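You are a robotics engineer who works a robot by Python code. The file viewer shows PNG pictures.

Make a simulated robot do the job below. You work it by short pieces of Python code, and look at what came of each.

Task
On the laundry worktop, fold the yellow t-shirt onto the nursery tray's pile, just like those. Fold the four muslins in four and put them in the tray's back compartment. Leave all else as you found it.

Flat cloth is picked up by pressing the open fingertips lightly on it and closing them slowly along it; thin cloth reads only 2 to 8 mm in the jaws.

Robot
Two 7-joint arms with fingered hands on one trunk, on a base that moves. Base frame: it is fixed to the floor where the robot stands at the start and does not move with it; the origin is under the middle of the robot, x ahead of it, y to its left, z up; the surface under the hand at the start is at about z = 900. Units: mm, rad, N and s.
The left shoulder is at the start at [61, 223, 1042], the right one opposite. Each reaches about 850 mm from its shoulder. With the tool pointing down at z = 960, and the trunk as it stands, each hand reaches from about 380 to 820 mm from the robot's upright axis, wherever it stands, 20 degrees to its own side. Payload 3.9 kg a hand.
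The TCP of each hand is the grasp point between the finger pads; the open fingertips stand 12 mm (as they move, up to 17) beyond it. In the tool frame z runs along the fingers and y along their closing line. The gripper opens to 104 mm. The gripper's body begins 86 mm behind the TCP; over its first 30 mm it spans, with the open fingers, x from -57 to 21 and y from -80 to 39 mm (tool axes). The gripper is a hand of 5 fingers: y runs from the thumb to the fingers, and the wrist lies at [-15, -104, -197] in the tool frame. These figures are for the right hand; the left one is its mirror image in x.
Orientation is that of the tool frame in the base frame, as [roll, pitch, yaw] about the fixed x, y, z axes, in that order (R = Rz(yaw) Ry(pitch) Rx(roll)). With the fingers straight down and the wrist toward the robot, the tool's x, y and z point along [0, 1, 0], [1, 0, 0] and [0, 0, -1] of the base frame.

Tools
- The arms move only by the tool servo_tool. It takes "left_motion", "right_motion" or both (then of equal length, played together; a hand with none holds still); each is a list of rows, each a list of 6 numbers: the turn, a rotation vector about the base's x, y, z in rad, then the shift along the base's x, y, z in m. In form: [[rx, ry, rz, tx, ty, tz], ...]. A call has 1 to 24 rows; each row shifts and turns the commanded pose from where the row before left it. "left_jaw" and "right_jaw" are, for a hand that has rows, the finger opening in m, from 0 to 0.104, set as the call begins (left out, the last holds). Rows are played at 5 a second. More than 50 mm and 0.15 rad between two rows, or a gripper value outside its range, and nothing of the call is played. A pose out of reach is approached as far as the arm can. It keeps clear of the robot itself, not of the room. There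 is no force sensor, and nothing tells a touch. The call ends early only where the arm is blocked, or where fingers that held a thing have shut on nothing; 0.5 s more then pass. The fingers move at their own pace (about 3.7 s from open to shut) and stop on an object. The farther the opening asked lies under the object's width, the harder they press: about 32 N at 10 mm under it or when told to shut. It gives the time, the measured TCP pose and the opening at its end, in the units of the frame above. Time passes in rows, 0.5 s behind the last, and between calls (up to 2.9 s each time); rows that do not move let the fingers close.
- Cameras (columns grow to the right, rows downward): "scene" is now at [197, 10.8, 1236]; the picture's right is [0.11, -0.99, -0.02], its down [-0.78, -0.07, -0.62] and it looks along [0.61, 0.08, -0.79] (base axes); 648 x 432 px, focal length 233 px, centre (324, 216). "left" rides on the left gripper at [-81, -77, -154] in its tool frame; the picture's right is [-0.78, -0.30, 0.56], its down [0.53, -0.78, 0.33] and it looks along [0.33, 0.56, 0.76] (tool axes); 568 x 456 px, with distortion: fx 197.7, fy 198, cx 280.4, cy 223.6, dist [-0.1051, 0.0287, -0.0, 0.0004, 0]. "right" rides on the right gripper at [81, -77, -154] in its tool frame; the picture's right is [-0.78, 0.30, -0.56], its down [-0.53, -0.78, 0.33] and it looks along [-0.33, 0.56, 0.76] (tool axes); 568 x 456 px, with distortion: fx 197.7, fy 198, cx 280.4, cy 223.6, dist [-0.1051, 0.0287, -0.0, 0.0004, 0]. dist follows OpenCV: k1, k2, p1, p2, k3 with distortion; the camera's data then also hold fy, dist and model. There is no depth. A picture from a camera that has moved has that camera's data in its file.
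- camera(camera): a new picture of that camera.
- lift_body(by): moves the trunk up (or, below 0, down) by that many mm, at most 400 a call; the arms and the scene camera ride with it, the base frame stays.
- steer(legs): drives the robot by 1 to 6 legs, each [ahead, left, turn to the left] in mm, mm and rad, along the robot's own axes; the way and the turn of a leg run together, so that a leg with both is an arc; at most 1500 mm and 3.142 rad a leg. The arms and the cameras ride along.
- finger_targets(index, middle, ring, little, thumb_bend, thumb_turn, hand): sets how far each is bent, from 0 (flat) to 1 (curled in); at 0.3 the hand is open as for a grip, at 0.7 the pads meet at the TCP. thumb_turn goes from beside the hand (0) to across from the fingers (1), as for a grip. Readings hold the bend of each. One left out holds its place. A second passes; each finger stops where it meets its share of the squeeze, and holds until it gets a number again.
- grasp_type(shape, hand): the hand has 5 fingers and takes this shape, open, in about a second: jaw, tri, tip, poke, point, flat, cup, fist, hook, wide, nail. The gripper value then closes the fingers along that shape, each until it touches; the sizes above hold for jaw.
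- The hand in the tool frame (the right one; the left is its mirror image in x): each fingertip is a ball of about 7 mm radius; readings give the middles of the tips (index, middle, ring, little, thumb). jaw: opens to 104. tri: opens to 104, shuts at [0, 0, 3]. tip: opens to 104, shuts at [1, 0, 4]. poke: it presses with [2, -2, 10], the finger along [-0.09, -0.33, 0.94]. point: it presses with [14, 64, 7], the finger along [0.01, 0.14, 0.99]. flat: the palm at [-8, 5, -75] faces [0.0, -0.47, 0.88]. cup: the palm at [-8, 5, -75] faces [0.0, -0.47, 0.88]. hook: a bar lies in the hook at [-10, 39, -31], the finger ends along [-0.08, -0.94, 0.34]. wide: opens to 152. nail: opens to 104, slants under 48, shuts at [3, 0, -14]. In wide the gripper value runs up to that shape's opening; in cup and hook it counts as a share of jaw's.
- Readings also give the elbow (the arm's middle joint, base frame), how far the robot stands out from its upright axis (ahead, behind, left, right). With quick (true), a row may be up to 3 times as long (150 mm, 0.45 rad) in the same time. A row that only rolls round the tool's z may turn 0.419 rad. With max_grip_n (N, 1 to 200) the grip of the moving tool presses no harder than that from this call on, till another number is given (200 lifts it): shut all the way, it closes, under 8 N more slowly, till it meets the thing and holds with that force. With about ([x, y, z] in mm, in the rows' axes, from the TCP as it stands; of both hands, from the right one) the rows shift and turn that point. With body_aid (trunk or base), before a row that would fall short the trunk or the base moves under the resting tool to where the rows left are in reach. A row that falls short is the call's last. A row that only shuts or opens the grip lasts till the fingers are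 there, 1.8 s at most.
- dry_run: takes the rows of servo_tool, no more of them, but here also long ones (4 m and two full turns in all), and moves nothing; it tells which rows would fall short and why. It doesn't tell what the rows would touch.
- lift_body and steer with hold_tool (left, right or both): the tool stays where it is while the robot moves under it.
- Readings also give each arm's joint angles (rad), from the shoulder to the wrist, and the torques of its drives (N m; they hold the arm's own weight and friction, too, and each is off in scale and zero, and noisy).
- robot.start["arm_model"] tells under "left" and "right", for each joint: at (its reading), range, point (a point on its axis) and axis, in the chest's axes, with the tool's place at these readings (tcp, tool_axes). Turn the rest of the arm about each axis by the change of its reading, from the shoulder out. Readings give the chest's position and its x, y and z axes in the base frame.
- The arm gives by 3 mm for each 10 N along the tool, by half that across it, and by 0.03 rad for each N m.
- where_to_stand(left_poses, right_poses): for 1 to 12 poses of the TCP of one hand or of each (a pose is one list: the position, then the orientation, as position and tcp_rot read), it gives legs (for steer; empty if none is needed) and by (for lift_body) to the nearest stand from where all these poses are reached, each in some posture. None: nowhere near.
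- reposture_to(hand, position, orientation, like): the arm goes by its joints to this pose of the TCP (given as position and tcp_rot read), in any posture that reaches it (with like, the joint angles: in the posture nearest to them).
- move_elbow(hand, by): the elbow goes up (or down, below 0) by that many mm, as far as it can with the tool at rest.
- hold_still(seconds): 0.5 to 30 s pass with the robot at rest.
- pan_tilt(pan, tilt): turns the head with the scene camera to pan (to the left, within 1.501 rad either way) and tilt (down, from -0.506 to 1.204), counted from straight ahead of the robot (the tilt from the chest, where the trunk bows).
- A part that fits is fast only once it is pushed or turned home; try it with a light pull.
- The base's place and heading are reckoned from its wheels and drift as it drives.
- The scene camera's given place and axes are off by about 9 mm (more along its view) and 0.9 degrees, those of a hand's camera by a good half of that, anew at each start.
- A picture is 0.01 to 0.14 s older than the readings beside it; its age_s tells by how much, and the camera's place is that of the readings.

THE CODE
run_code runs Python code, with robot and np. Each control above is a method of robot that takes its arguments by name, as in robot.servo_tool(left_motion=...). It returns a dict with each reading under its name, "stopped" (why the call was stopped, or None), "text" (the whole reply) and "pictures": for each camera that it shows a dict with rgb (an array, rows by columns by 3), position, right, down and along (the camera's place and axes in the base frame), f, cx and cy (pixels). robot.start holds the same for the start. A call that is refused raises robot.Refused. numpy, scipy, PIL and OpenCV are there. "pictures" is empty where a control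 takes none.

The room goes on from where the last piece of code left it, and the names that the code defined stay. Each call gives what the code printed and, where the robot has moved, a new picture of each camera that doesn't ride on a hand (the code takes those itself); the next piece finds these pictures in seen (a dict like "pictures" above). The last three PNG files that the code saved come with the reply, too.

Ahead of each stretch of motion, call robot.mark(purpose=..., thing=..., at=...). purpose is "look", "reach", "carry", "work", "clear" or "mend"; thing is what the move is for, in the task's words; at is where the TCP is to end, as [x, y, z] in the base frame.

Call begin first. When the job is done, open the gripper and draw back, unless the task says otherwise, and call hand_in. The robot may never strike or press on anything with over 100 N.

Request:
begin()

```text
The code runs in /workdir/runs/start0.
clock: 0.0
left_position: [570.8, 243.6, 1102.8]
left_tcp_rot: [3.14, -0.009, 1.574]
left_grip_width: 103.6
left_shape: jaw
left_bend: [0.3, 0.3, 0.3, 0.3, 0.3, 0.97]
left_fingertips: [[-6.0, 57.9, 2.9], [10.2, 59.2, 3.7], [27.8, 59.7, 0.4], [42.8, 57.5, -19.1], [0.0, -59.0, 2.0]]
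left_joint angles: [2.121, 0.815, -1.223, 1.623, 1.367, -1.714, 0.756]
left_joint torques: [14.3, -2.91, 5.75, -1.14, -0.53, 0.46, 0.02]
left_elbow: [281.0, 449.0, 1135.0]
right_position: [416.3, -139.5, 1035.6]
right_tcp_rot: [3.14, 0.005, 1.569]
right_grip_width: 103.6
right_shape: jaw
right_bend: [0.3, 0.3, 0.3, 0.3, 0.3, 0.97]
right_fingertips: [[5.6, 58.0, 3.3], [-10.7, 58.8, 3.8], [-28.2, 60.2, 0.1], [-43.0, 56.4, -18.5], [0.1, -58.6, 1.5]]
right_joint angles: [2.248, 0.808, -1.33, 2.26, 1.555, -1.742, 1.435]
right_joint torques: [11.41, -1.92, 5.89, -3.18, -0.83, -0.01, 0.11]
right_elbow: [270.0, -447.0, 1161.0]
trunk travel left (down, up): [-167.0, 224.0]
robot x, y, heading: [4.2, -1.0, -0.001]
stands out: [650.0, 420.0, 520.0, 520.0]
chest position: [43.4, 0.3, 1050.5]
chest axes: [[0.9801, 0.0, -0.1983], [0.0, 1.0, -0.0003], [0.1983, 0.0003, 0.9801]]
head pan, tilt: [0.11, 0.707]
at 0 s; pictures: scene
```

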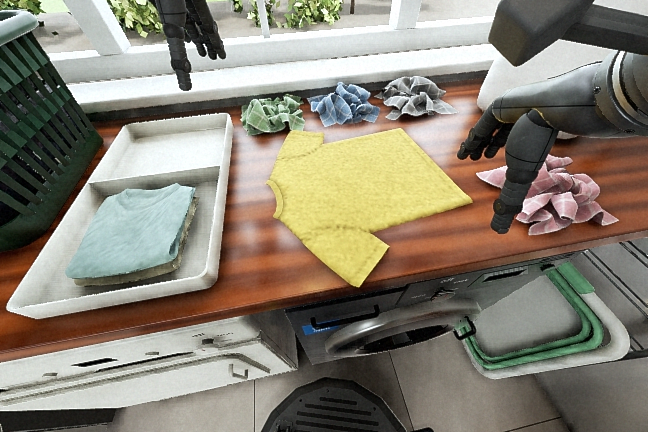

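```python
import numpy as np, cv2, json
from PIL import Image
print(robot.start.keys())
for k,v in robot.start.items():
    if k not in ('pictures','text'): print(k, v)
P={}
for c in ['scene','left','right']:
    r=robot.camera(camera=c)
    p=r['pictures'][c]
    P[c]=p
    print(c,{k:v for k,v in p.items() if k!='rgb'})
    im=Image.fromarray(p['rgb'])
    im.resize((im.width*2,im.height*2),Image.LANCZOS).save(f'{c}0.png')
```

```text
dict_keys(['stopped', 'text', 'clock', 'left_position', 'left_tcp_rot', 'left_grip_width', 'left_shape', 'left_bend', 'left_fingertips', 'left_joint angles', 'left_joint torques', 'left_elbow', 'right_position', 'right_tcp_rot', 'right_grip_width', 'right_shape', 'right_bend', 'right_fingertips', 'right_joint angles', 'right_joint torques', 'right_elbow', 'trunk travel left (down, up)', 'robot x, y, heading', 'stands out', 'chest position', 'chest axes', 'head pan, tilt', 'pictures', 'arm_model'])
stopped None
clock 0.0
left_position [570.8, 243.6, 1102.8]
left_tcp_rot [3.14, -0.009, 1.574]
left_grip_width 103.6
left_shape jaw
left_bend [0.3, 0.3, 0.3, 0.3, 0.3, 0.97]
left_fingertips [[-6.0, 57.9, 2.9], [10.2, 59.2, 3.7], [27.8, 59.7, 0.4], [42.8, 57.5, -19.1], [0.0, -59.0, 2.0]]
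left_joint angles [2.121, 0.815, -1.223, 1.623, 1.367, -1.714, 0.756]
left_joint torques [14.3, -2.91, 5.75, -1.14, -0.53, 0.46, 0.02]
left_elbow [281.0, 449.0, 1135.0]
right_position [416.3, -139.5, 1035.6]
right_tcp_rot [3.14, 0.005, 1.569]
right_grip_width 103.6
right_shape jaw
right_bend [0.3, 0.3, 0.3, 0.3, 0.3, 0.97]
right_fingertips [[5.6, 58.0, 3.3], [-10.7, 58.8, 3.8], [-28.2, 60.2, 0.1], [-43.0, 56.4, -18.5], [0.1, -58.6, 1.5]]
right_joint angles [2.248, 0.808, -1.33, 2.26, 1.555, -1.742, 1.435]
right_joint torques [11.41, -1.92, 5.89, -3.18, -0.83, -0.01, 0.11]
right_elbow [270.0, -447.0, 1161.0]
trunk travel left (down, up) [-167.0, 224.0]
robot x, y, heading [4.2, -1.0, -0.001]
stands out [650.0, 420.0, 520.0, 520.0]
chest position [43.4, 0.3, 1050.5]
chest axes [[0.9801, 0.0, -0.1983], [0.0, 1.0, -0.0003], [0.1983, 0.0003, 0.9801]]
head pan, tilt [0.11, 0.707]
arm_model {'left': {'at': [2.1211, 0.81489, -1.22295, 1.62298, 1.36729, -1.71409, 0.7566], 'range': [[-1.15192, 2.96706], [-0.40143, 2.56563], [-2.56563, 2.56563], [0.03491, 2.51327], [-2.86234, 2.86234], [-2.00713, 2.00713], [-3.00197, 3.00197]], 'point': [[18.9, 153.2, -4.6], [18.9, 222.8, -4.6], [75.6, 294.3, 31.8], [215.8, 448.2, 130.0], [262.6, 396.1, 199.7], [336.8, 255.8, 330.5], [378.7, 256.3, 294.9]], 'axis': [[0.0001, -1.0, -0.0003], [-0.5405, -0.0003, 0.8414], [-0.5771, -0.7276, -0.3709], [0.7168, -0.2336, -0.657], [-0.3606, 0.6821, -0.6361], [-0.4395, -0.7258, -0.5292], [-0.7627, -0.0096, 0.6466]], 'slides': [False, False, False, False, False, False, False], 'tcp': [482.1, 243.0, 160.9], 'tool_axes': [[-0.006, 1.0, 0.0077], [0.9755, 0.0042, 0.22], [0.22, 0.0088, -0.9755]]}, 'right': {'at': [2.24868, 0.80826, -1.32994, 2.26055, 1.55474, -1.74131, 1.43518], 'range': [[-1.15192, 2.96706], [-0.40143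, 2.56563], [-2.56563, 2.56563], [0.03491, 2.51327], [-2.86234, 2.86234], [-2.00713, 2.00713], [-3.00197, 3.00197]], 'point': [[18.9, -153.8, -4.7], [18.9, -223.3, -4.7], [70.9, -294.4, 38.9], [199.9, -446.9, 153.4], [209.1, -354.9, 188.4], [200.8, -153.9, 230.9], [242.7, -154.2, 195.4]], 'axis': [[0.0001, -1.0, -0.0003], [0.6432, 0.0002, -0.7657], [0.5289, -0.7232, 0.4441], [-0.7567, -0.165, 0.6326], [-0.0401, 0.9775, 0.207], [0.6403, -0.1339, 0.7564], [0.7628, -0.0054, -0.6467]], 'slides': [False, False, False, False, False, False, False], 'tcp': [346.1, -140.1, 61.4], 'tool_axes': [[0.0033, 1.0, -0.0045], [0.9755, -0.0022, 0.22], [0.22, -0.0051, -0.9755]]}}
scene {'position': array([ 197. ,   10.8, 1236. ]), 'right': array([ 0.1083, -0.9939, -0.0216]), 'down': array([-0.7835, -0.072 , -0.6172]), 'along': array([ 0.6119,  0.0838, -0.7865]), 'f': 233.0, 'cx': 324.0, 'cy': 216.0, 'age_s': 0.045}
left {'position': array([ 493.7,  160.2, 1256.3]), 'right': array([-0.2901, -0.7733, -0.5637]), 'down': array([-0.7782,  0.5335, -0.3313]), 'along': array([ 0.5569,  0.3426, -0.7567]), 'f': 197.7, 'cx': 280.4, 'cy': 223.6, 'fy': 198.0, 'dist': array([-0.1051,  0.0287, -0.    ,  0.0004,  0.    ]), 'model': 'radial', 'age_s': 0.053}
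right {'position': array([ 339.1,  -55.9, 1188.7]), 'right': array([ 0.2929, -0.7729,  0.5629]), 'down': array([-0.7764, -0.5358, -0.3317]), 'along': array([ 0.558 , -0.3398, -0.757 ]), 'f': 197.7, 'cx': 280.4, 'cy': 223.6, 'fy': 198.0, 'dist': array([-0.1051,  0.0287, -0.    ,  0.0004,  0.    ]), 'model': 'radial', 'age_s': 0.036}
at 0 s; pictures: scene0.png, left0.png, right0.png
```

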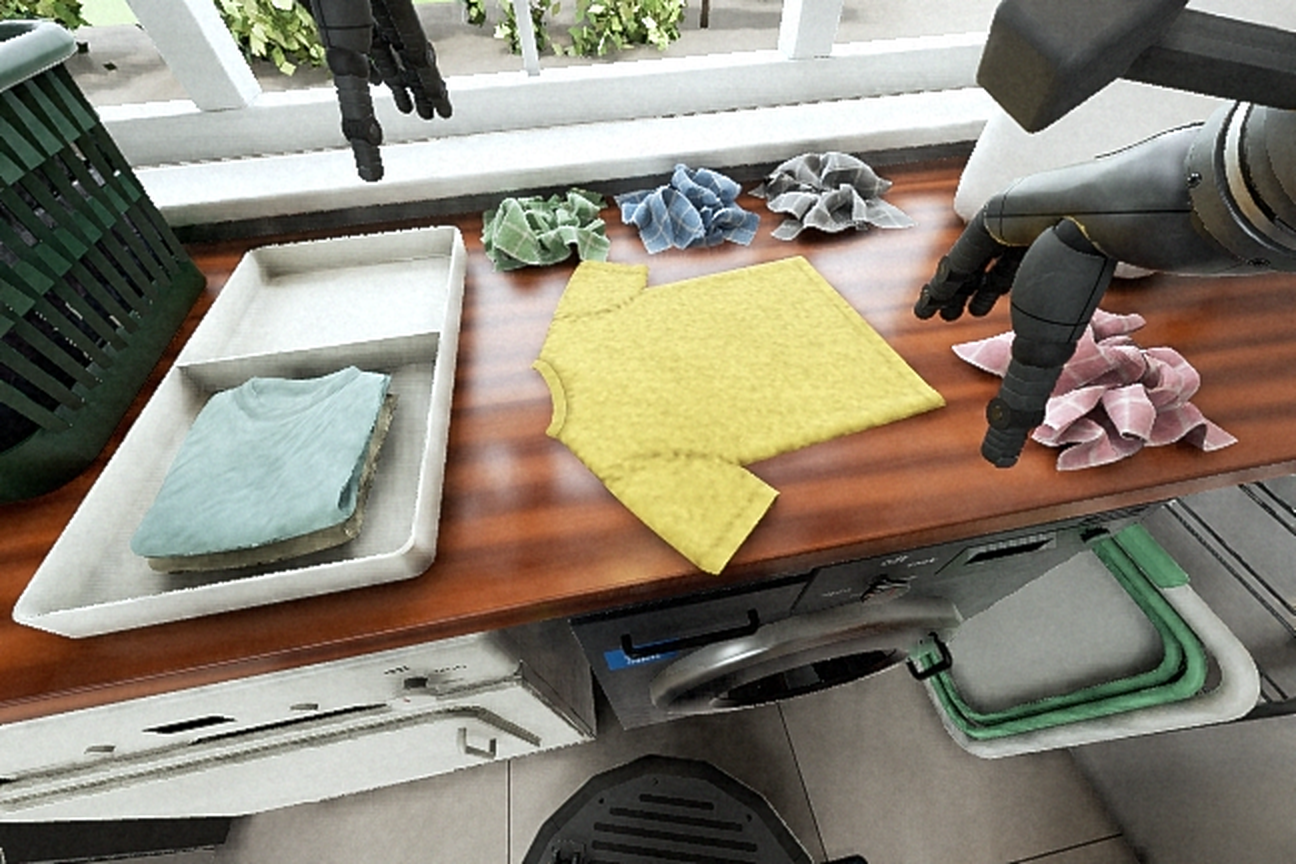

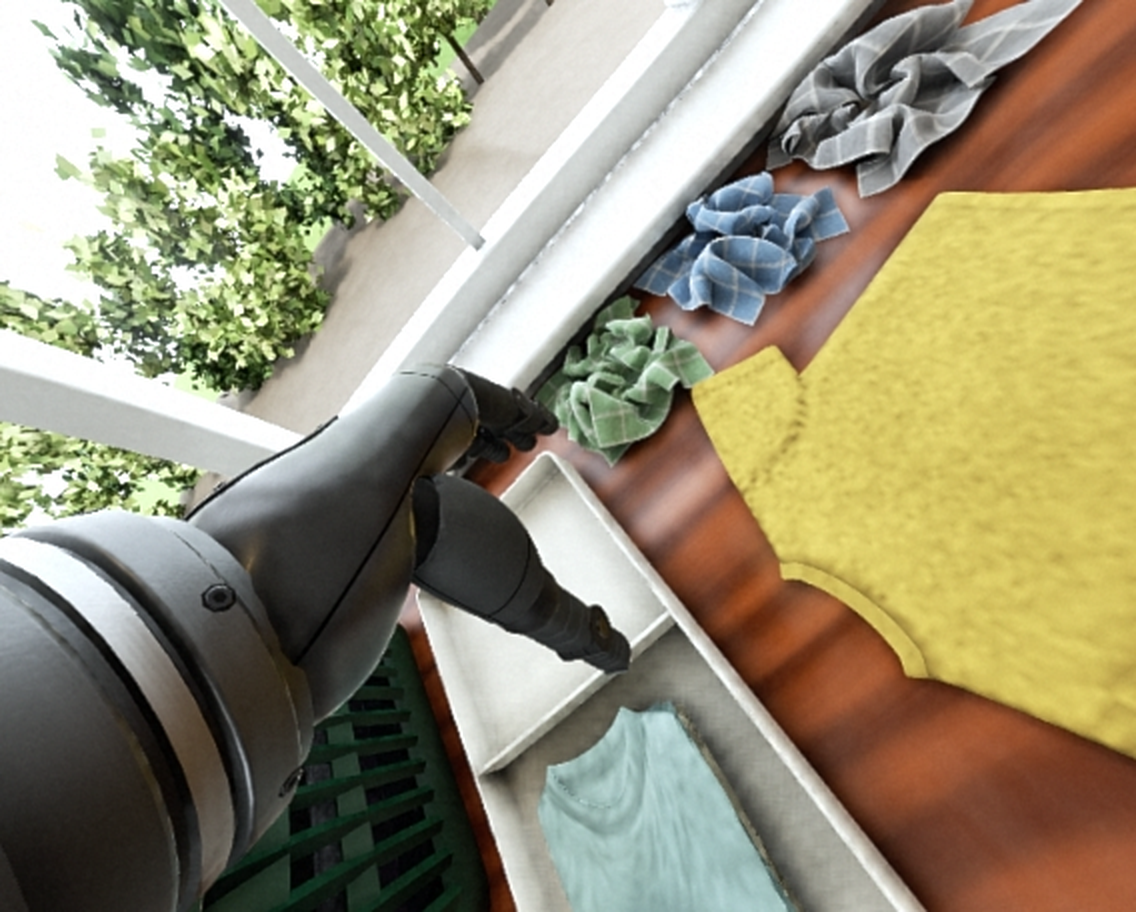

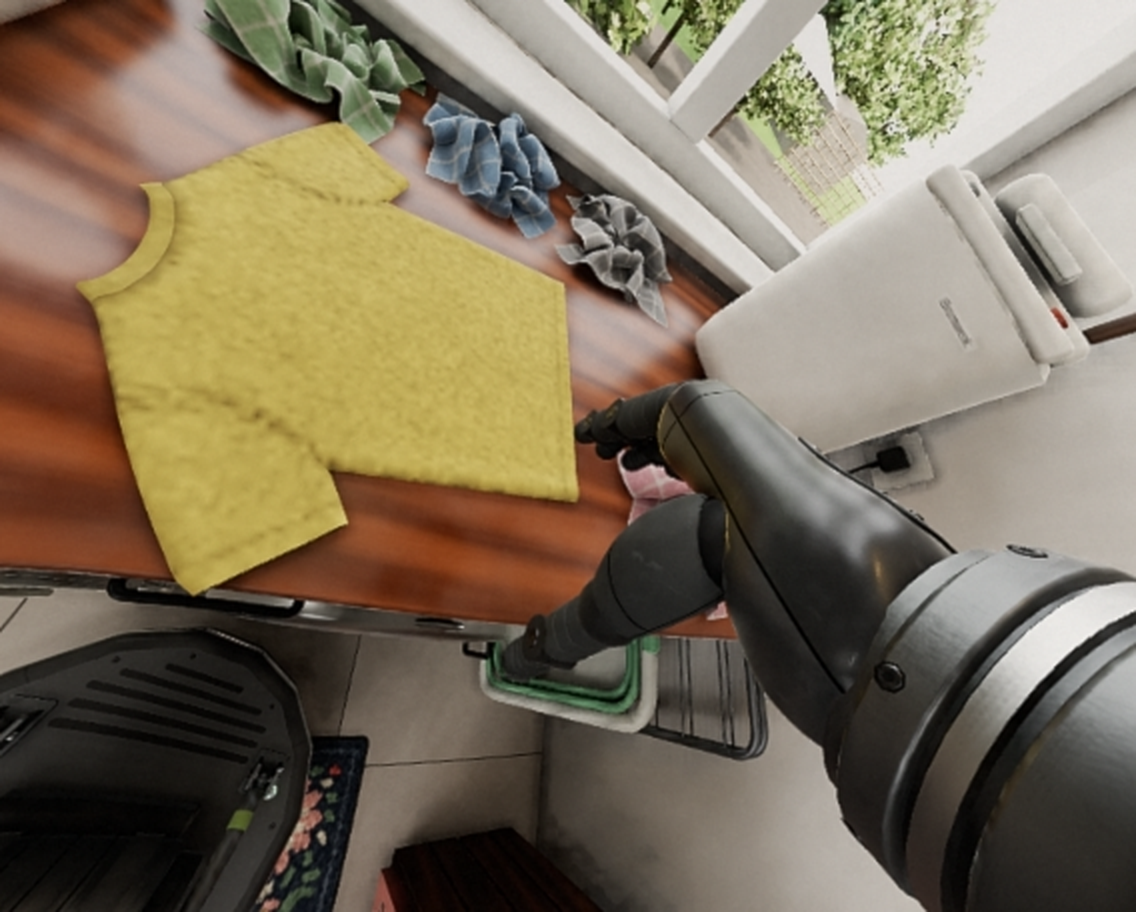

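```python
from scipy.spatial.transform import Rotation as Rot
from PIL import ImageDraw
def ray(p,u,v):
    if 'dist' in p:
        K=np.array([[p['f'],0,p['cx']],[0,p['fy'],p['cy']],[0,0,1]])
        xy=cv2.undistortPointsIter(np.array([[[u,v]]],float),K,np.array(p['dist'],float),None,None,(3,100,1e-9))[0,0]
    else:
        xy=[(u-p['cx'])/p['f'],(v-p['cy'])/p['f']]
    d=np.array(p['right'])*xy[0]+np.array(p['down'])*xy[1]+np.array(p['along'])
    return np.array(p['position'],float),d/np.linalg.norm(d)
def onz(p,u,v,z):
    o,d=ray(p,u,v); return o+d*(z-o[2])/d[2]
def proj(p,X):
    X=np.asarray(X,float); D=X-np.array(p['position'])
    z=D@np.array(p['along']); zz=np.where(z>1,z,np.nan)
    x=D@np.array(p['right'])/zz; y=D@np.array(p['down'])/zz
    if 'dist' in p:
        k1,k2,p1,p2,k3=p['dist']; r2=x*x+y*y
        s=1+k1*r2+k2*r2*r2+k3*r2**3
        xd=x*s+2*p1*x*y+p2*(r2+2*x*x); yd=y*s+p1*(r2+2*y*y)+2*p2*x*y
        return np.stack([p['f']*xd+p['cx'],p['fy']*yd+p['cy']],-1)
    return np.stack([p['f']*x+p['cx'],p['f']*y+p['cy']],-1)
def tri(obs):
    A=np.zeros((3,3));b=np.zeros(3);L=[]
    for p,u,v in obs:
        o,d=ray(p,u,v);M=np.eye(3)-np.outer(d,d);A+=M;b+=M@o;L.append((o,M))
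    X=np.linalg.solve(A,b)
    return X.round(1),[round(float(np.linalg.norm(M@(X-o))),1) for o,M in L]
def ortho(p,z,xr=(280,900),yr=(-550,650),s=1.0,grid=50,name=None,pts=None):
    H=int((xr[1]-xr[0])*s);W=int((yr[1]-yr[0])*s)
    xs=xr[1]-np.arange(H)/s; ys=yr[1]-np.arange(W)/s
    X,Y=np.meshgrid(xs,ys,indexing='ij')
    uv=proj(p,np.stack([X,Y,np.full_like(X,z)],-1))
    uv=np.nan_to_num(uv,nan=-10).astype(np.float32)
    im=cv2.remap(np.ascontiguousarray(p['rgb']),uv[...,0],uv[...,1],cv2.INTER_CUBIC)
    if grid:
        ov=im.copy()
        for x in range(int(np.ceil(xr[0]/grid)*grid),int(xr[1])+1,grid):
            r=int((xr[1]-x)*s); cv2.line(ov,(0,r),(W,r),(0,255,255),1)
        for y in range(int(np.ceil(yr[0]/grid)*grid),int(yr[1])+1,grid):
            c=int((yr[1]-y)*s); cv2.line(ov,(c,0),(c,H),(0,255,255),1)
        im=cv2.addWeighted(im,0.75,ov,0.25,0)
        for x in range(int(np.ceil(xr[0]/grid)*grid),int(xr[1])+1,grid):
            r=int((xr[1]-x)*s); cv2.putText(im,str(x),(2,r-2),0,0.4,(0,255,255),1)
        for y in range(int(np.ceil(yr[0]/grid)*grid),int(yr[1])+1,grid):
            c=int((yr[1]-y)*s); cv2.putText(im,str(y),(c+2,H-4),0,0.4,(0,255,255),1)
    if pts is not None:
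        for q in pts:
            cv2.drawMarker(im,(int((yr[1]-q[1])*s),int((xr[1]-q[0])*s)),(255,0,255),cv2.MARKER_CROSS,10,1)
    if name: Image.fromarray(im).save(name)
    return im
def crop(p,u0,v0,u1,v1,s,name):
    im=Image.fromarray(p['rgb'][v0:v1,u0:u1]); im.resize((im.width*s,im.height*s),Image.BICUBIC).save(name)
S,L,R=P['scene'],P['left'],P['right']
def h(*a): return tuple(x/2-0.25 for x in a)
print('hem far',tri([(S,*h(803,256)),(L,*h(939,193)),(R,*h(565,283))]))
print('hem near',tri([(S,*h(945,404)),(R,*h(578,501))]))
print('far sleeve top',tri([(S,*h(582,261)),(L,*h(692,389)),(R,*h(343,122))]))
print('far sleeve low',tri([(S,*h(648,266)),(L,*h(776,346)),(R,*h(409,186))]))
print('collar far',tri([(S,*h(531,365)),(L,*h(781,578)),(R,*h(139,185))]))
print('collar near',tri([(S,*h(547,434)),(L,*h(908,677)),(R,*h(78,286))]))
print('near sleeve top',tri([(S,*h(718,575)),(R,*h(192,595))]))
print('near sleeve low',tri([(S,*h(779,494)),(R,*h(347,523))]))
ortho(S,900,name='o_s.png');ortho(L,900,name='o_l.png');ortho(R,900,name='o_r.png')
```

```text
hem far (array([ 749.7, -112.8,  905.6]), [5.1, 4.5, 1.5])
hem near (array([ 500.1, -212.7,  919.1]), [2.5, 2.5])
far sleeve top (array([720.8, 160.4, 905.7]), [0.9, 1.6, 1.1])
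far sleeve low (array([706.3,  75.5, 909.2]), [3.3, 2.0, 2.1])
collar far (array([530.7, 180. , 902.3]), [4.0, 3.4, 1.5])
collar near (array([445.2, 142.1, 902.7]), [3.8, 4.2, 0.9])
near sleeve top (array([326.8, -15. , 913.3]), [3.1, 3.1])
near sleeve low (array([395.1, -61.2, 917.2]), [2.9, 2.9])
at 0 s; pictures: o_s.png, o_l.png, o_r.png
```

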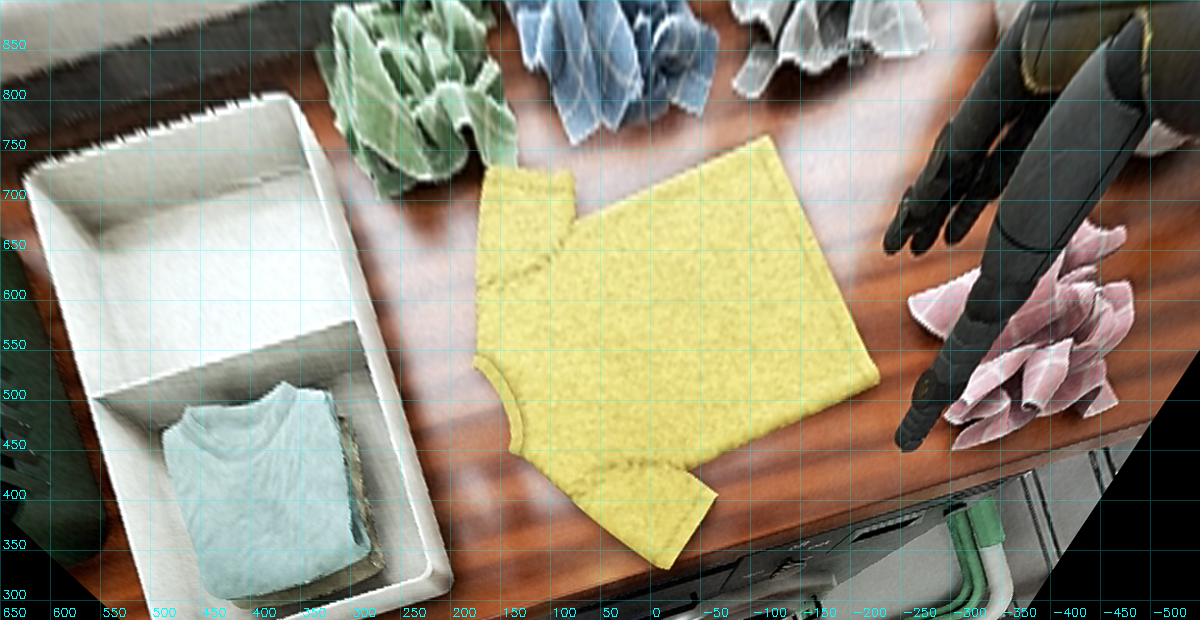

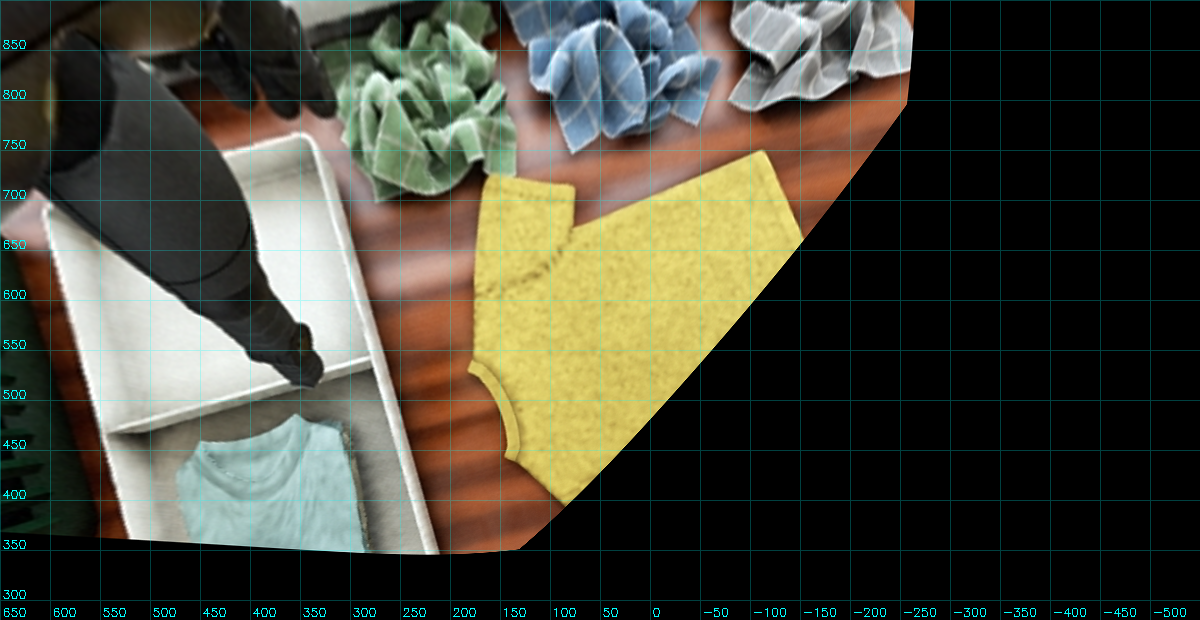

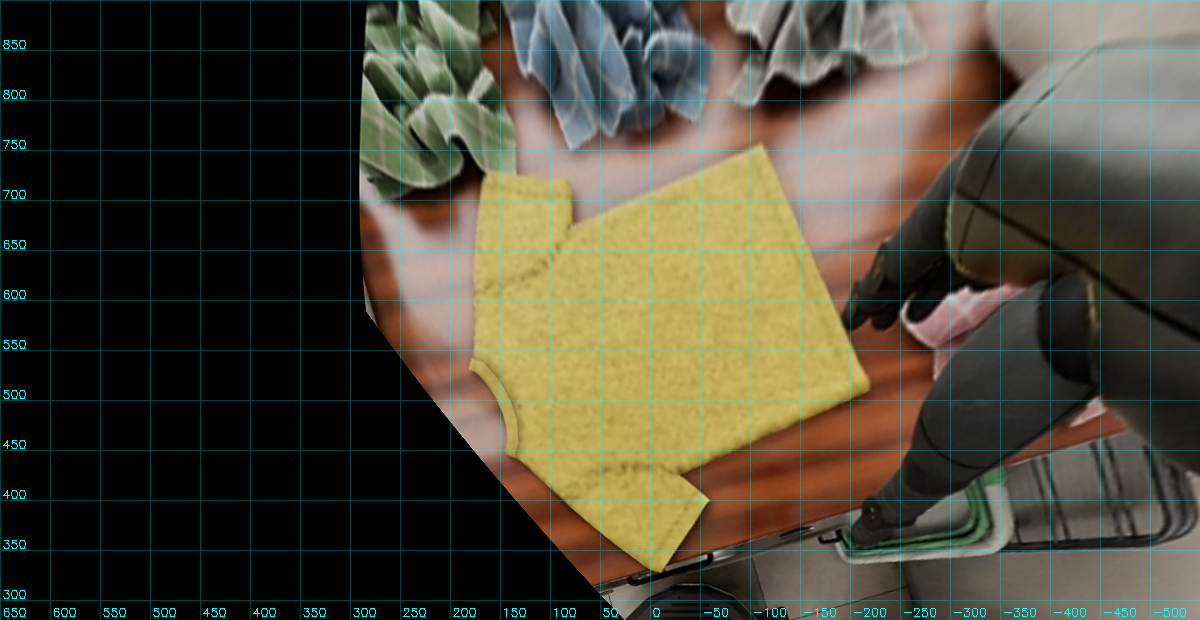

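```python
def avg(c,n=6):
    ims=[]
    for i in range(n):
        p=robot.camera(camera=c)['pictures'][c]; ims.append(p['rgb'].astype(np.float32))
    p=dict(p); p['rgb']=np.clip(np.mean(ims,0),0,255).astype(np.uint8); return p
S=avg('scene');L=avg('left');R=avg('right')
crop(S,0,100,250,330,5,'a.png')
crop(L,200,210,470,456,5,'b.png')
crop(S,230,60,470,150,5,'c.png')
print(robot.hold_still.__doc__)
```

```text
None
at 0 s; pictures: a.png, b.png, c.png
```

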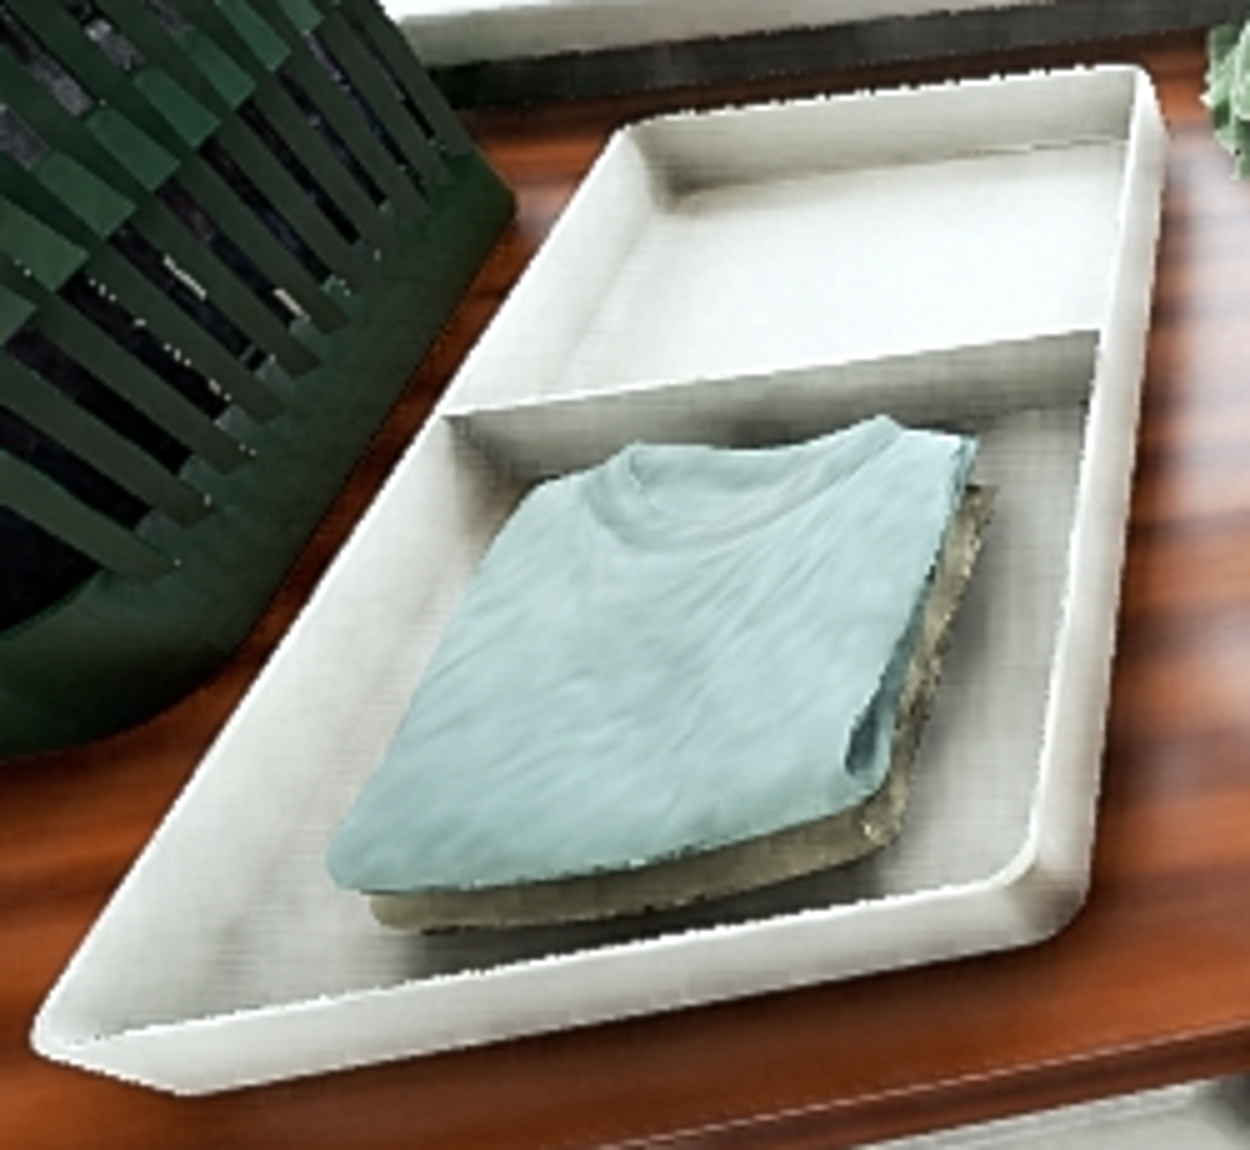

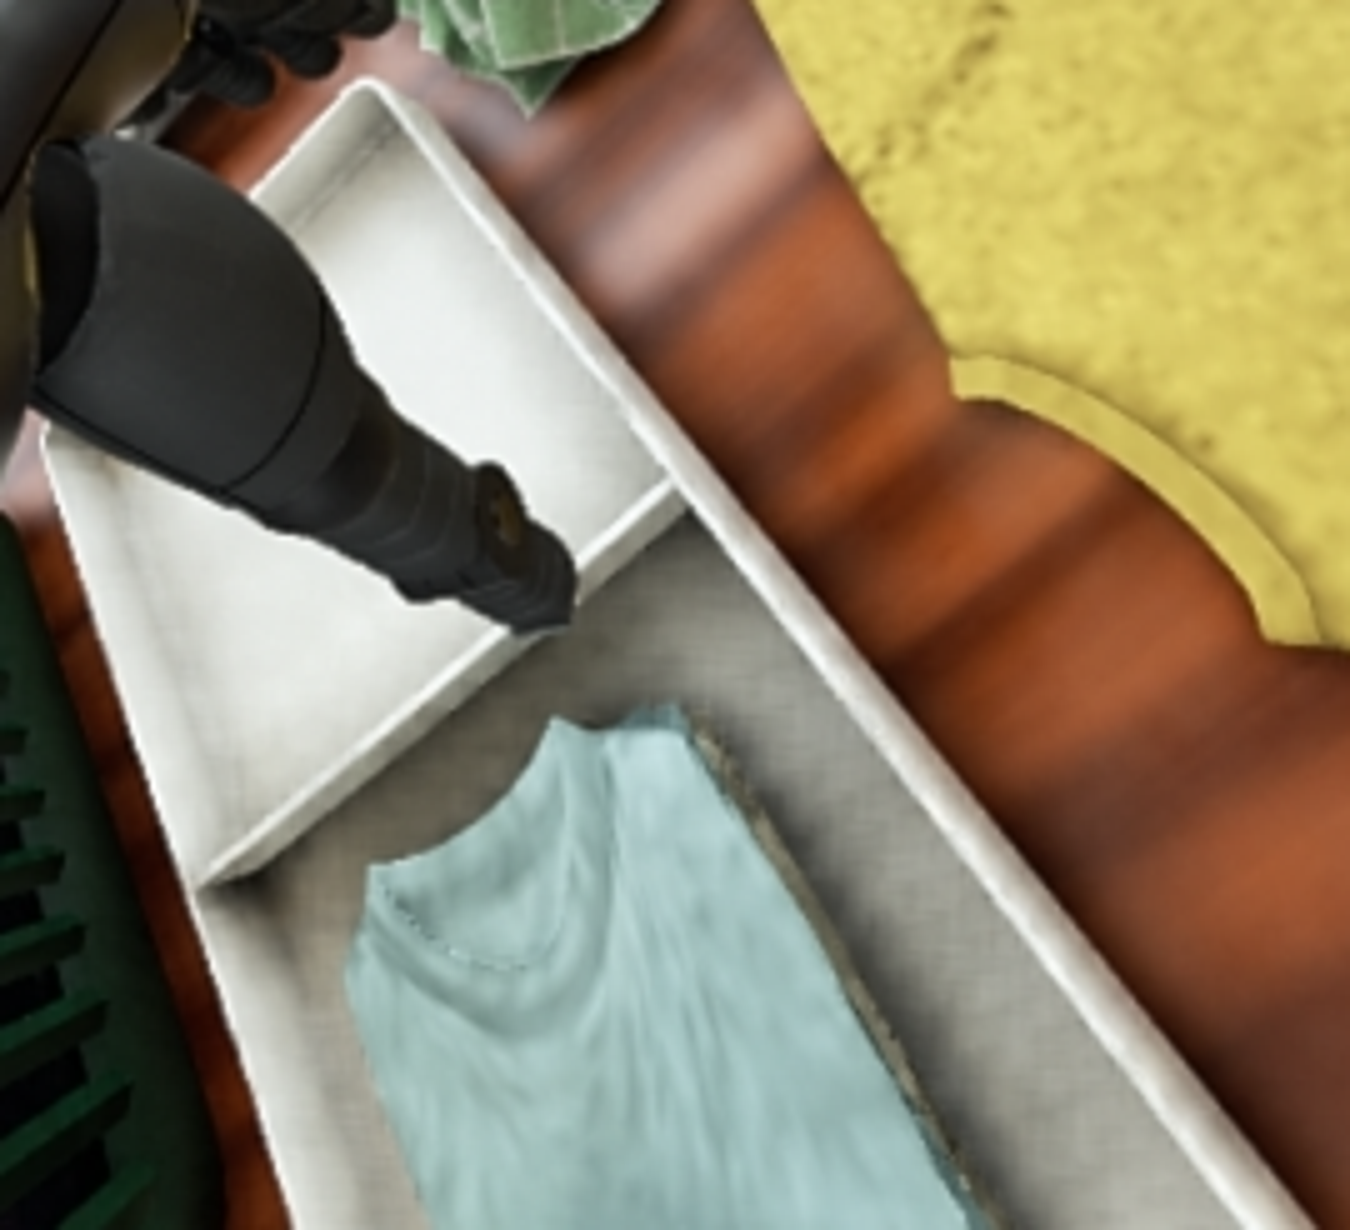

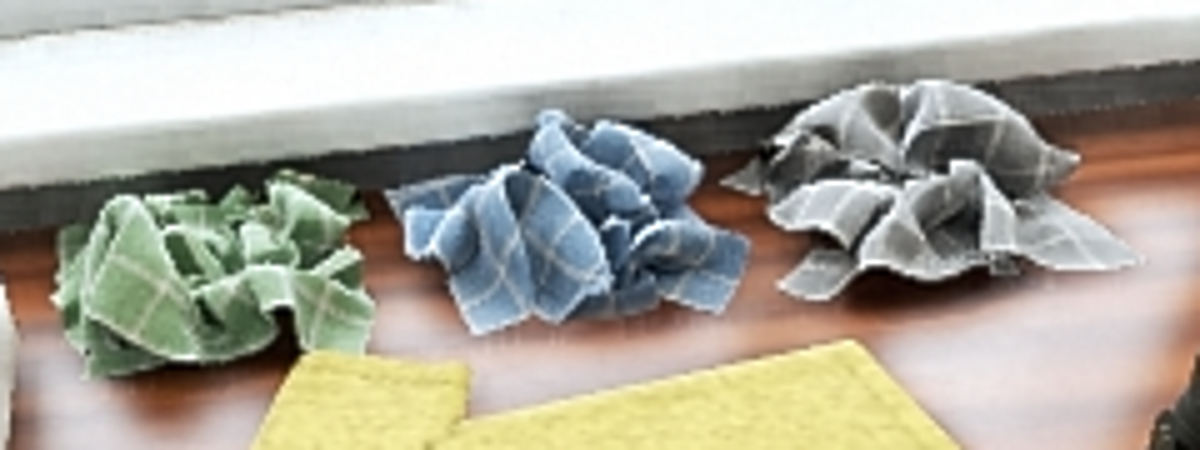

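```python
def a(u,v): return (S,0+(u+.5)/5-.5,100+(v+.5)/5-.5)
def b(u,v): return (L,200+(u+.5)/5-.5,210+(v+.5)/5-.5)
print('collar R',tri([a(884,415),b(552,716)]))
print('collar L',tri([a(634,443),b(370,865)]))
print('shoulder R',tri([a(975,437),b(680,728)]))
print('shoulder L',tri([a(535,488),b(346,965)]))
print('tray far right',tri([a(1140,68),b(365,80)]))
print('tray far left',tri([a(622,130),b(45,430)]))
print('div left',tri([a(442,415),b(200,885)]))
print('div right',tri([a(1100,330),b(672,480)]))
for z in (930,940,950):
    print(z,[onz(*a(*q),z).round(0) for q in [(884,415),(634,443),(975,437),(535,488),(330,870),(880,790)]])
    print(z,[onz(*a(*q),z).round(0) for q in [(1140,68),(622,130),(35,1040),(1020,875)]])
ortho(S,942,xr=(200,800),yr=(150,650),s=2,name='a.png')
ortho(L,942,xr=(200,800),yr=(150,650),s=2,name='b.png')
```

```text
collar R (array([488.6, 335.5, 931.7]), [2.2, 2.2])
collar L (array([463.4, 419.2, 934.7]), [1.8, 1.8])
shoulder R (array([475.1, 291.7, 936.9]), [3.8, 3.8])
shoulder L (array([437.7, 438.8, 935.9]), [1.3, 1.3])
tray far right (array([736.3, 323. , 937.4]), [0.9, 0.9])
tray far left (array([677.9, 572.3, 926.4]), [2.1, 2.1])
div left (array([471. , 502.3, 934.7]), [0.5, 0.5])
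div right (array([538.6, 266.5, 935.9]), [1.5, 1.5])
930 [array([490., 334., 930.]), array([467., 423., 930.]), array([482., 294., 930.]), array([442., 445., 930.]), array([297., 401., 930.]), array([337., 255., 930.])]
930 [array([750., 330., 930.]), array([673., 569., 930.]), array([245., 442., 930.]), array([315., 201., 930.])]
940 [array([481., 324., 940.]), array([458., 409., 940.]), array([472., 284., 940.]), array([434., 431., 940.]), array([293., 389., 940.]), array([332., 247., 940.])]
940 [array([732., 319., 940.]), array([658., 551., 940.]), array([243., 428., 940.]), array([311., 195., 940.])]
950 [array([471., 313., 950.]), array([450., 396., 950.]), array([463., 275., 950.]), array([426., 417., 950.]), array([290., 376., 950.]), array([328., 239., 950.])]
950 [array([714., 309., 950.]), array([642., 533., 950.]), array([242., 414., 950.]), array([307., 189., 950.])]
at 0 s; pictures: a.png, b.png
```

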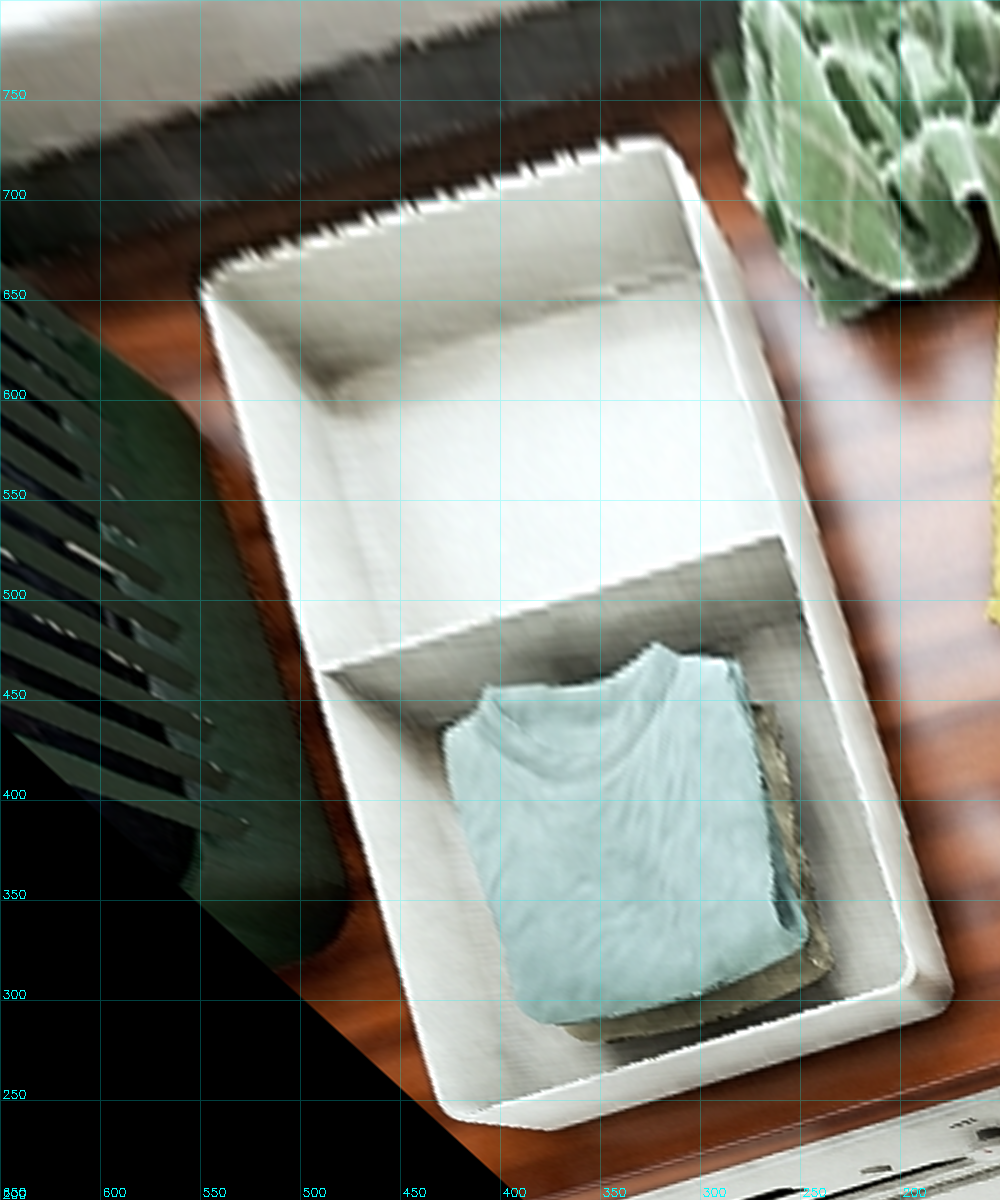

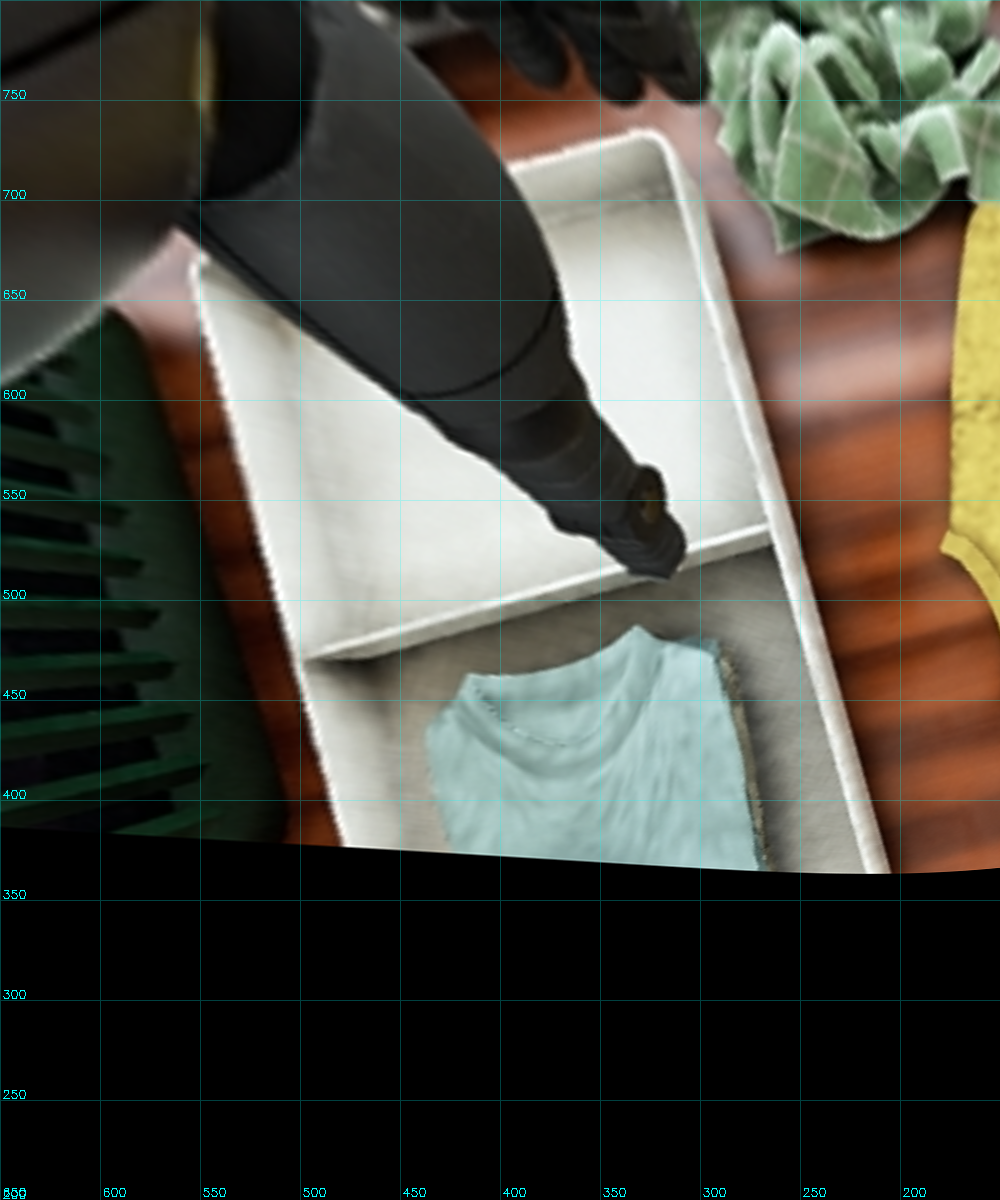

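```python
import os
print(os.cpu_count())
from scipy.optimize import least_squares
AM=robot.start['arm_model']
def fk_chest(hand,q,full=False):
    m=AM[hand];Rm=np.eye(3);t=np.zeros(3);pts=[];axs=[]
    for i in range(7):
        ax=np.array(m['axis'][i]);ax=ax/np.linalg.norm(ax);p=np.array(m['point'][i])
        pts.append(Rm@p+t);axs.append(Rm@ax)
        Ri=Rot.from_rotvec(ax*(q[i]-m['at'][i])).as_matrix()
        t=Rm@(p-Ri@p)+t;Rm=Rm@Ri
    X=Rm@np.array(m['tcp'])+t;Q=Rm@np.array(m['tool_axes']).T
    return (X,Q,np.array(pts),np.array(axs)) if full else (X,Q)
def chest(st): return np.array(st['chest position'],float),np.array(st['chest axes'],float).T
def fk(hand,q,ch,full=False):
    c,C=ch;X,Q,pts,axs=fk_chest(hand,q,True)
    return (c+C@X,C@Q,c+pts@C.T,axs@C.T) if full else (c+C@X,C@Q)
st=robot.start
for hd in ('left','right'):
    X,Q,pts,axs=fk(hd,st[hd+'_joint angles'],chest(st),True)
    print(X.round(1),st[hd+'_position'],Rot.from_matrix(Q).as_euler('xyz').round(3),pts.round(0))
def Rtool(yaw,tilt=0,roll=0):
    # yaw: heading of the tool's y (thumb->fingers), deg; tilt: fingers lean forward (wrist back and low), deg
    R0=np.array([[0,1,0],[1,0,0],[0,0,-1.]]).T
    return Rot.from_euler('z',yaw,degrees=True).as_matrix()@Rot.from_euler('x',roll,degrees=True).as_matrix()@Rot.from_euler('y',-tilt,degrees=True).as_matrix()@R0
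def ik(hand,X,Q,ch,q0,it=60):
    rg=np.array(AM[hand]['range']);lo=rg[:,0]+0.03;hi=rg[:,1]-0.03;q=np.clip(np.array(q0,float),lo,hi)
    for k in range(it):
        x,r,pts,axs=fk(hand,q,ch,True)
        e=np.r_[(np.array(X)-x),300*Rot.from_matrix(Q@r.T).as_rotvec()]
        if np.linalg.norm(e)<0.5: break
        J=np.r_[np.cross(axs,x-pts).T,300*axs.T]
        w=np.ones(7)
        for _ in range(3):
            Jw=J*w;dq=w*(Jw.T@np.linalg.solve(Jw@Jw.T+200*np.eye(6),e))
            bad=((q<=lo+1e-6)&(dq<0))|((q>=hi-1e-6)&(dq>0))
            if not bad.any(): break
            w[bad]=0
        dq*=min(1,0.3/np.abs(dq).max());q=np.clip(q+dq,lo,hi)
    return q,np.linalg.norm(e)
def eul(Q): return list(Rot.from_matrix(Q).as_euler('xyz'))
r=robot.where_to_stand(left_poses=[[345,-15,912]+eul(Rtool(0)),[715,120,912]+eul(Rtool(0))],right_poses=[[525,-205,912]+eul(Rtool(45)),[740,-110,912]+eul(Rtool(45))])
print(r)
r=robot.dry_run(left_motion=[[0,0,0,-0.2,-0.26,-0.19]])
print(r['text'])
```

```text
2
[ 547.9  243.5 1112.5] [570.8, 243.6, 1102.8] [ 3.119 -0.009  1.575] [[  61.  153. 1042.]
 [  61.  223. 1042.]
 [ 124.  295. 1067.]
 [ 281.  449. 1135.]
 [ 340.  396. 1194.]
 [ 439.  256. 1308.]
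 [ 473.  257. 1264.]]
[ 394.8 -139.9 1041.9] [416.3, -139.5, 1035.6] [3.121 0.006 1.568] [[  61. -154. 1042.]
 [  61. -223. 1042.]
 [ 121. -294. 1075.]
 [ 270. -446. 1161.]
 [ 286. -354. 1194.]
 [ 286. -153. 1237.]
 [ 320. -154. 1194.]]
{'stopped': None, 'text': 'legs: None\nby: None', 'legs': None, 'by': None, 'pictures': {}}
every row is in reach
left fingertips at the last pose, as now bent (base frame): [[427.0, -22.0, 909.0], [428.0, -5.0, 908.0], [428.0, 12.0, 912.0], [425.0, 27.0, 931.0], [310.0, -17.0, 909.0]]
at 0 s; pictures: scene
```

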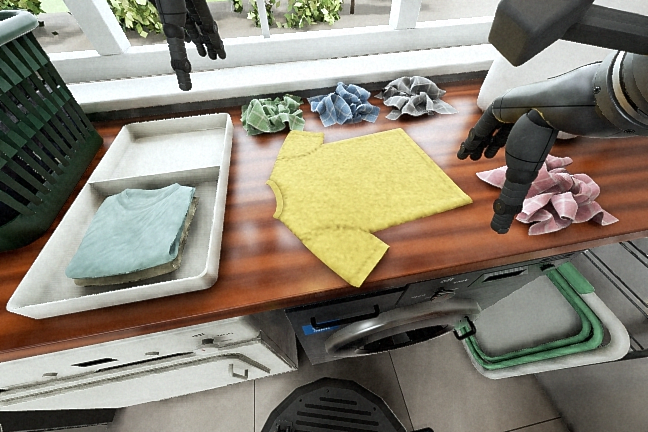

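```python
r=robot.camera(camera='scene');print(r['text']);print(r.keys())
def poseof(st,hd): return np.array(st[hd+'_position'],float),Rot.from_euler('xyz',st[hd+'_tcp_rot']).as_matrix()
def chest_eff(st):
    Cs=[];o=[]
    for hd in ('left','right'):
        X,Q=fk_chest(hd,st[hd+'_joint angles']);x,q=poseof(st,hd);Cs.append(q@Q.T);o.append((X,x))
    C=Rot.from_matrix(Cs).mean().as_matrix()
    return np.mean([x-C@X for X,x in o],0),C
CH=chest_eff(robot.start);print(CH)
def reachmap(hd,Qf,ch,z=912,xs=range(850,249,-50),ys=range(450,-551,-50)):
    q00=np.array(AM[hd]['at'])
    print('    '+' '.join('%4d'%y for y in ys))
    for x in xs:
        row=[]
        for y in ys:
            q,e=ik(hd,[x,y,z],Qf,ch,q00,40)
            row.append('   #' if e<1.5 else '   .')
        print('%3d '%x+' '.join(row))
for yaw,tilt,roll in [(0,0,0),(45,0,0),(90,0,0),(-30,0,0)]:
    print('right',yaw,tilt,roll);reachmap('right',Rtool(yaw,tilt,roll),CH,ys=range(400,-551,-100))
```

```text
taken
dict_keys(['stopped', 'text', 'taken', 'pictures'])
(array([6.51422714e+01, 5.69737003e-01, 1.05109631e+03]), array([[ 9.75959351e-01, -6.46828523e-05,  2.17952613e-01],
       [ 9.73133481e-05,  9.99999986e-01, -1.38979846e-04],
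       [-2.17952601e-01,  1.56848379e-04,  9.75959343e-01]]))
right 0 0 0
     400  300  200  100    0 -100 -200 -300 -400 -500
850    .    .    .    .    .    .    .    .    .    .
800    .    .    .    .    .    #    #    #    .    .
750    .    .    .    .    #    #    #    #    #    .
700    .    .    .    #    #    #    #    #    #    #
650    .    .    .    #    #    #    #    #    #    #
600    .    .    #    #    #    #    #    #    #    #
550    .    .    #    #    #    #    #    #    #    #
500    .    .    #    #    #    #    #    #    #    #
450    .    .    #    #    #    #    #    #    #    #
400    .    .    #    #    #    #    .    #    #    #
350    .    .    #    #    #    .    .    .    #    #
300    .    .    .    #    #    .    .    .    .    #
250    .    .    .    #    .    .    .    .    .    #
right 45 0 0
     400  300  200  100    0 -100 -200 -300 -400 -500
850    .    .    .    .    .    .    .    .    .    .
800    .    .    .    .    .    .    .    .    .    .
750    .    .    .    .    #    #    #    #    .    .
700    .    .    .    #    #    #    #    #    #    .
650    .    .    #    #    #    #    #    #    #    #
600    .    .    #    #    #    #    #    #    #    #
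550    .    .    #    #    #    #    #    #    #    #
500    .    .    #    #    #    #    #    #    #    #
450    .    #    #    #    #    #    #    #    #    #
400    .    #    #    #    #    #    #    #    #    #
350    .    .    #    #    #    .    .    #    #    #
300    .    .    #    #    .    .    .    .    #    #
250    .    .    #    #    .    .    .    .    #    #
right 90 0 0
     400  300  200  100    0 -100 -200 -300 -400 -500
850    .    .    .    .    .    .    .    .    .    .
800    .    .    .    .    .    .    .    .    .    .
750    .    .    .    .    .    .    .    .    .    .
700    .    .    .    .    .    .    .    .    .    .
650    .    .    .    #    #    #    #    #    .    .
600    .    .    #    #    #    #    #    #    #    .
550    .    .    #    #    #    #    #    #    #    #
500    .    .    #    #    #    #    #    #    #    #
450    .    #    #    #    #    #    #    #    #    #
400    .    #    #    #    #    #    #    #    #    #
350    .    #    #    #    #    #    #    #    #    #
300    .    #    #    #    #    #    #    #    #    #
250    .    #    #    #    .    .    .    #    #    #
right -30 0 0
     400  300  200  100    0 -100 -200 -300 -400 -500
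850    .    .    .    .    .    .    .    .    .    .
800    .    .    .    .    .    .    #    #    .    .
750    .    .    .    .    #    #    #    #    #    #
700    .    .    .    .    #    #    #    #    #    #
650    .    .    .    #    #    #    #    #    #    #
600    .    .    .    #    #    #    #    #    #    #
550    .    .    .    #    #    #    #    #    #    #
500    .    .    .    #    #    #    #    #    #    #
450    .    .    .    #    #    #    #    #    #    #
400    .    .    .    #    #    #    .    .    #    #
350    .    .    .    #    #    #    .    .    .    #
300    .    .    .    #    #    .    .    .    .    #
250    .    .    .    #    #    .    .    .    .    #
at 0 s; pictures: none, as the robot has not moved
```

```python
def tips(st,hd):
    x,Q=poseof(st,hd); return x+np.array(st[hd+'_fingertips'])@Q.T
def overlay(p,pts,box,s,rad=7):
    u0,v0,u1,v1=box
    im=cv2.resize(p['rgb'][v0:v1,u0:u1],None,fx=s,fy=s,interpolation=cv2.INTER_CUBIC)
    im=(255*(im/255.)**0.6).astype(np.uint8)
    for X in pts:
        uv=proj(p,X)
        if np.isnan(uv).any(): continue
        d=(X-p['position'])@p['along']
        cv2.circle(im,(int((uv[0]-u0+.5)*s),int((uv[1]-v0+.5)*s)),int(rad*p['f']/d*s),(255,0,0),1)
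    return im
st=robot.start
A=overlay(S,tips(st,'left'),(150,20,250,110),7);B=overlay(S,tips(st,'right'),(440,130,540,250),7)
Image.fromarray(np.hstack([np.pad(A,((0,B.shape[0]-A.shape[0]),(0,0),(0,0))),B])).save('a.png')
A=overlay(L,tips(st,'left'),(220,180,330,350),6);B=overlay(R,tips(st,'right'),(235,180,345,350),6)
Image.fromarray(np.hstack([A,B])).save('b.png')
```

```text
at 0 s; pictures: a.png, b.png
```

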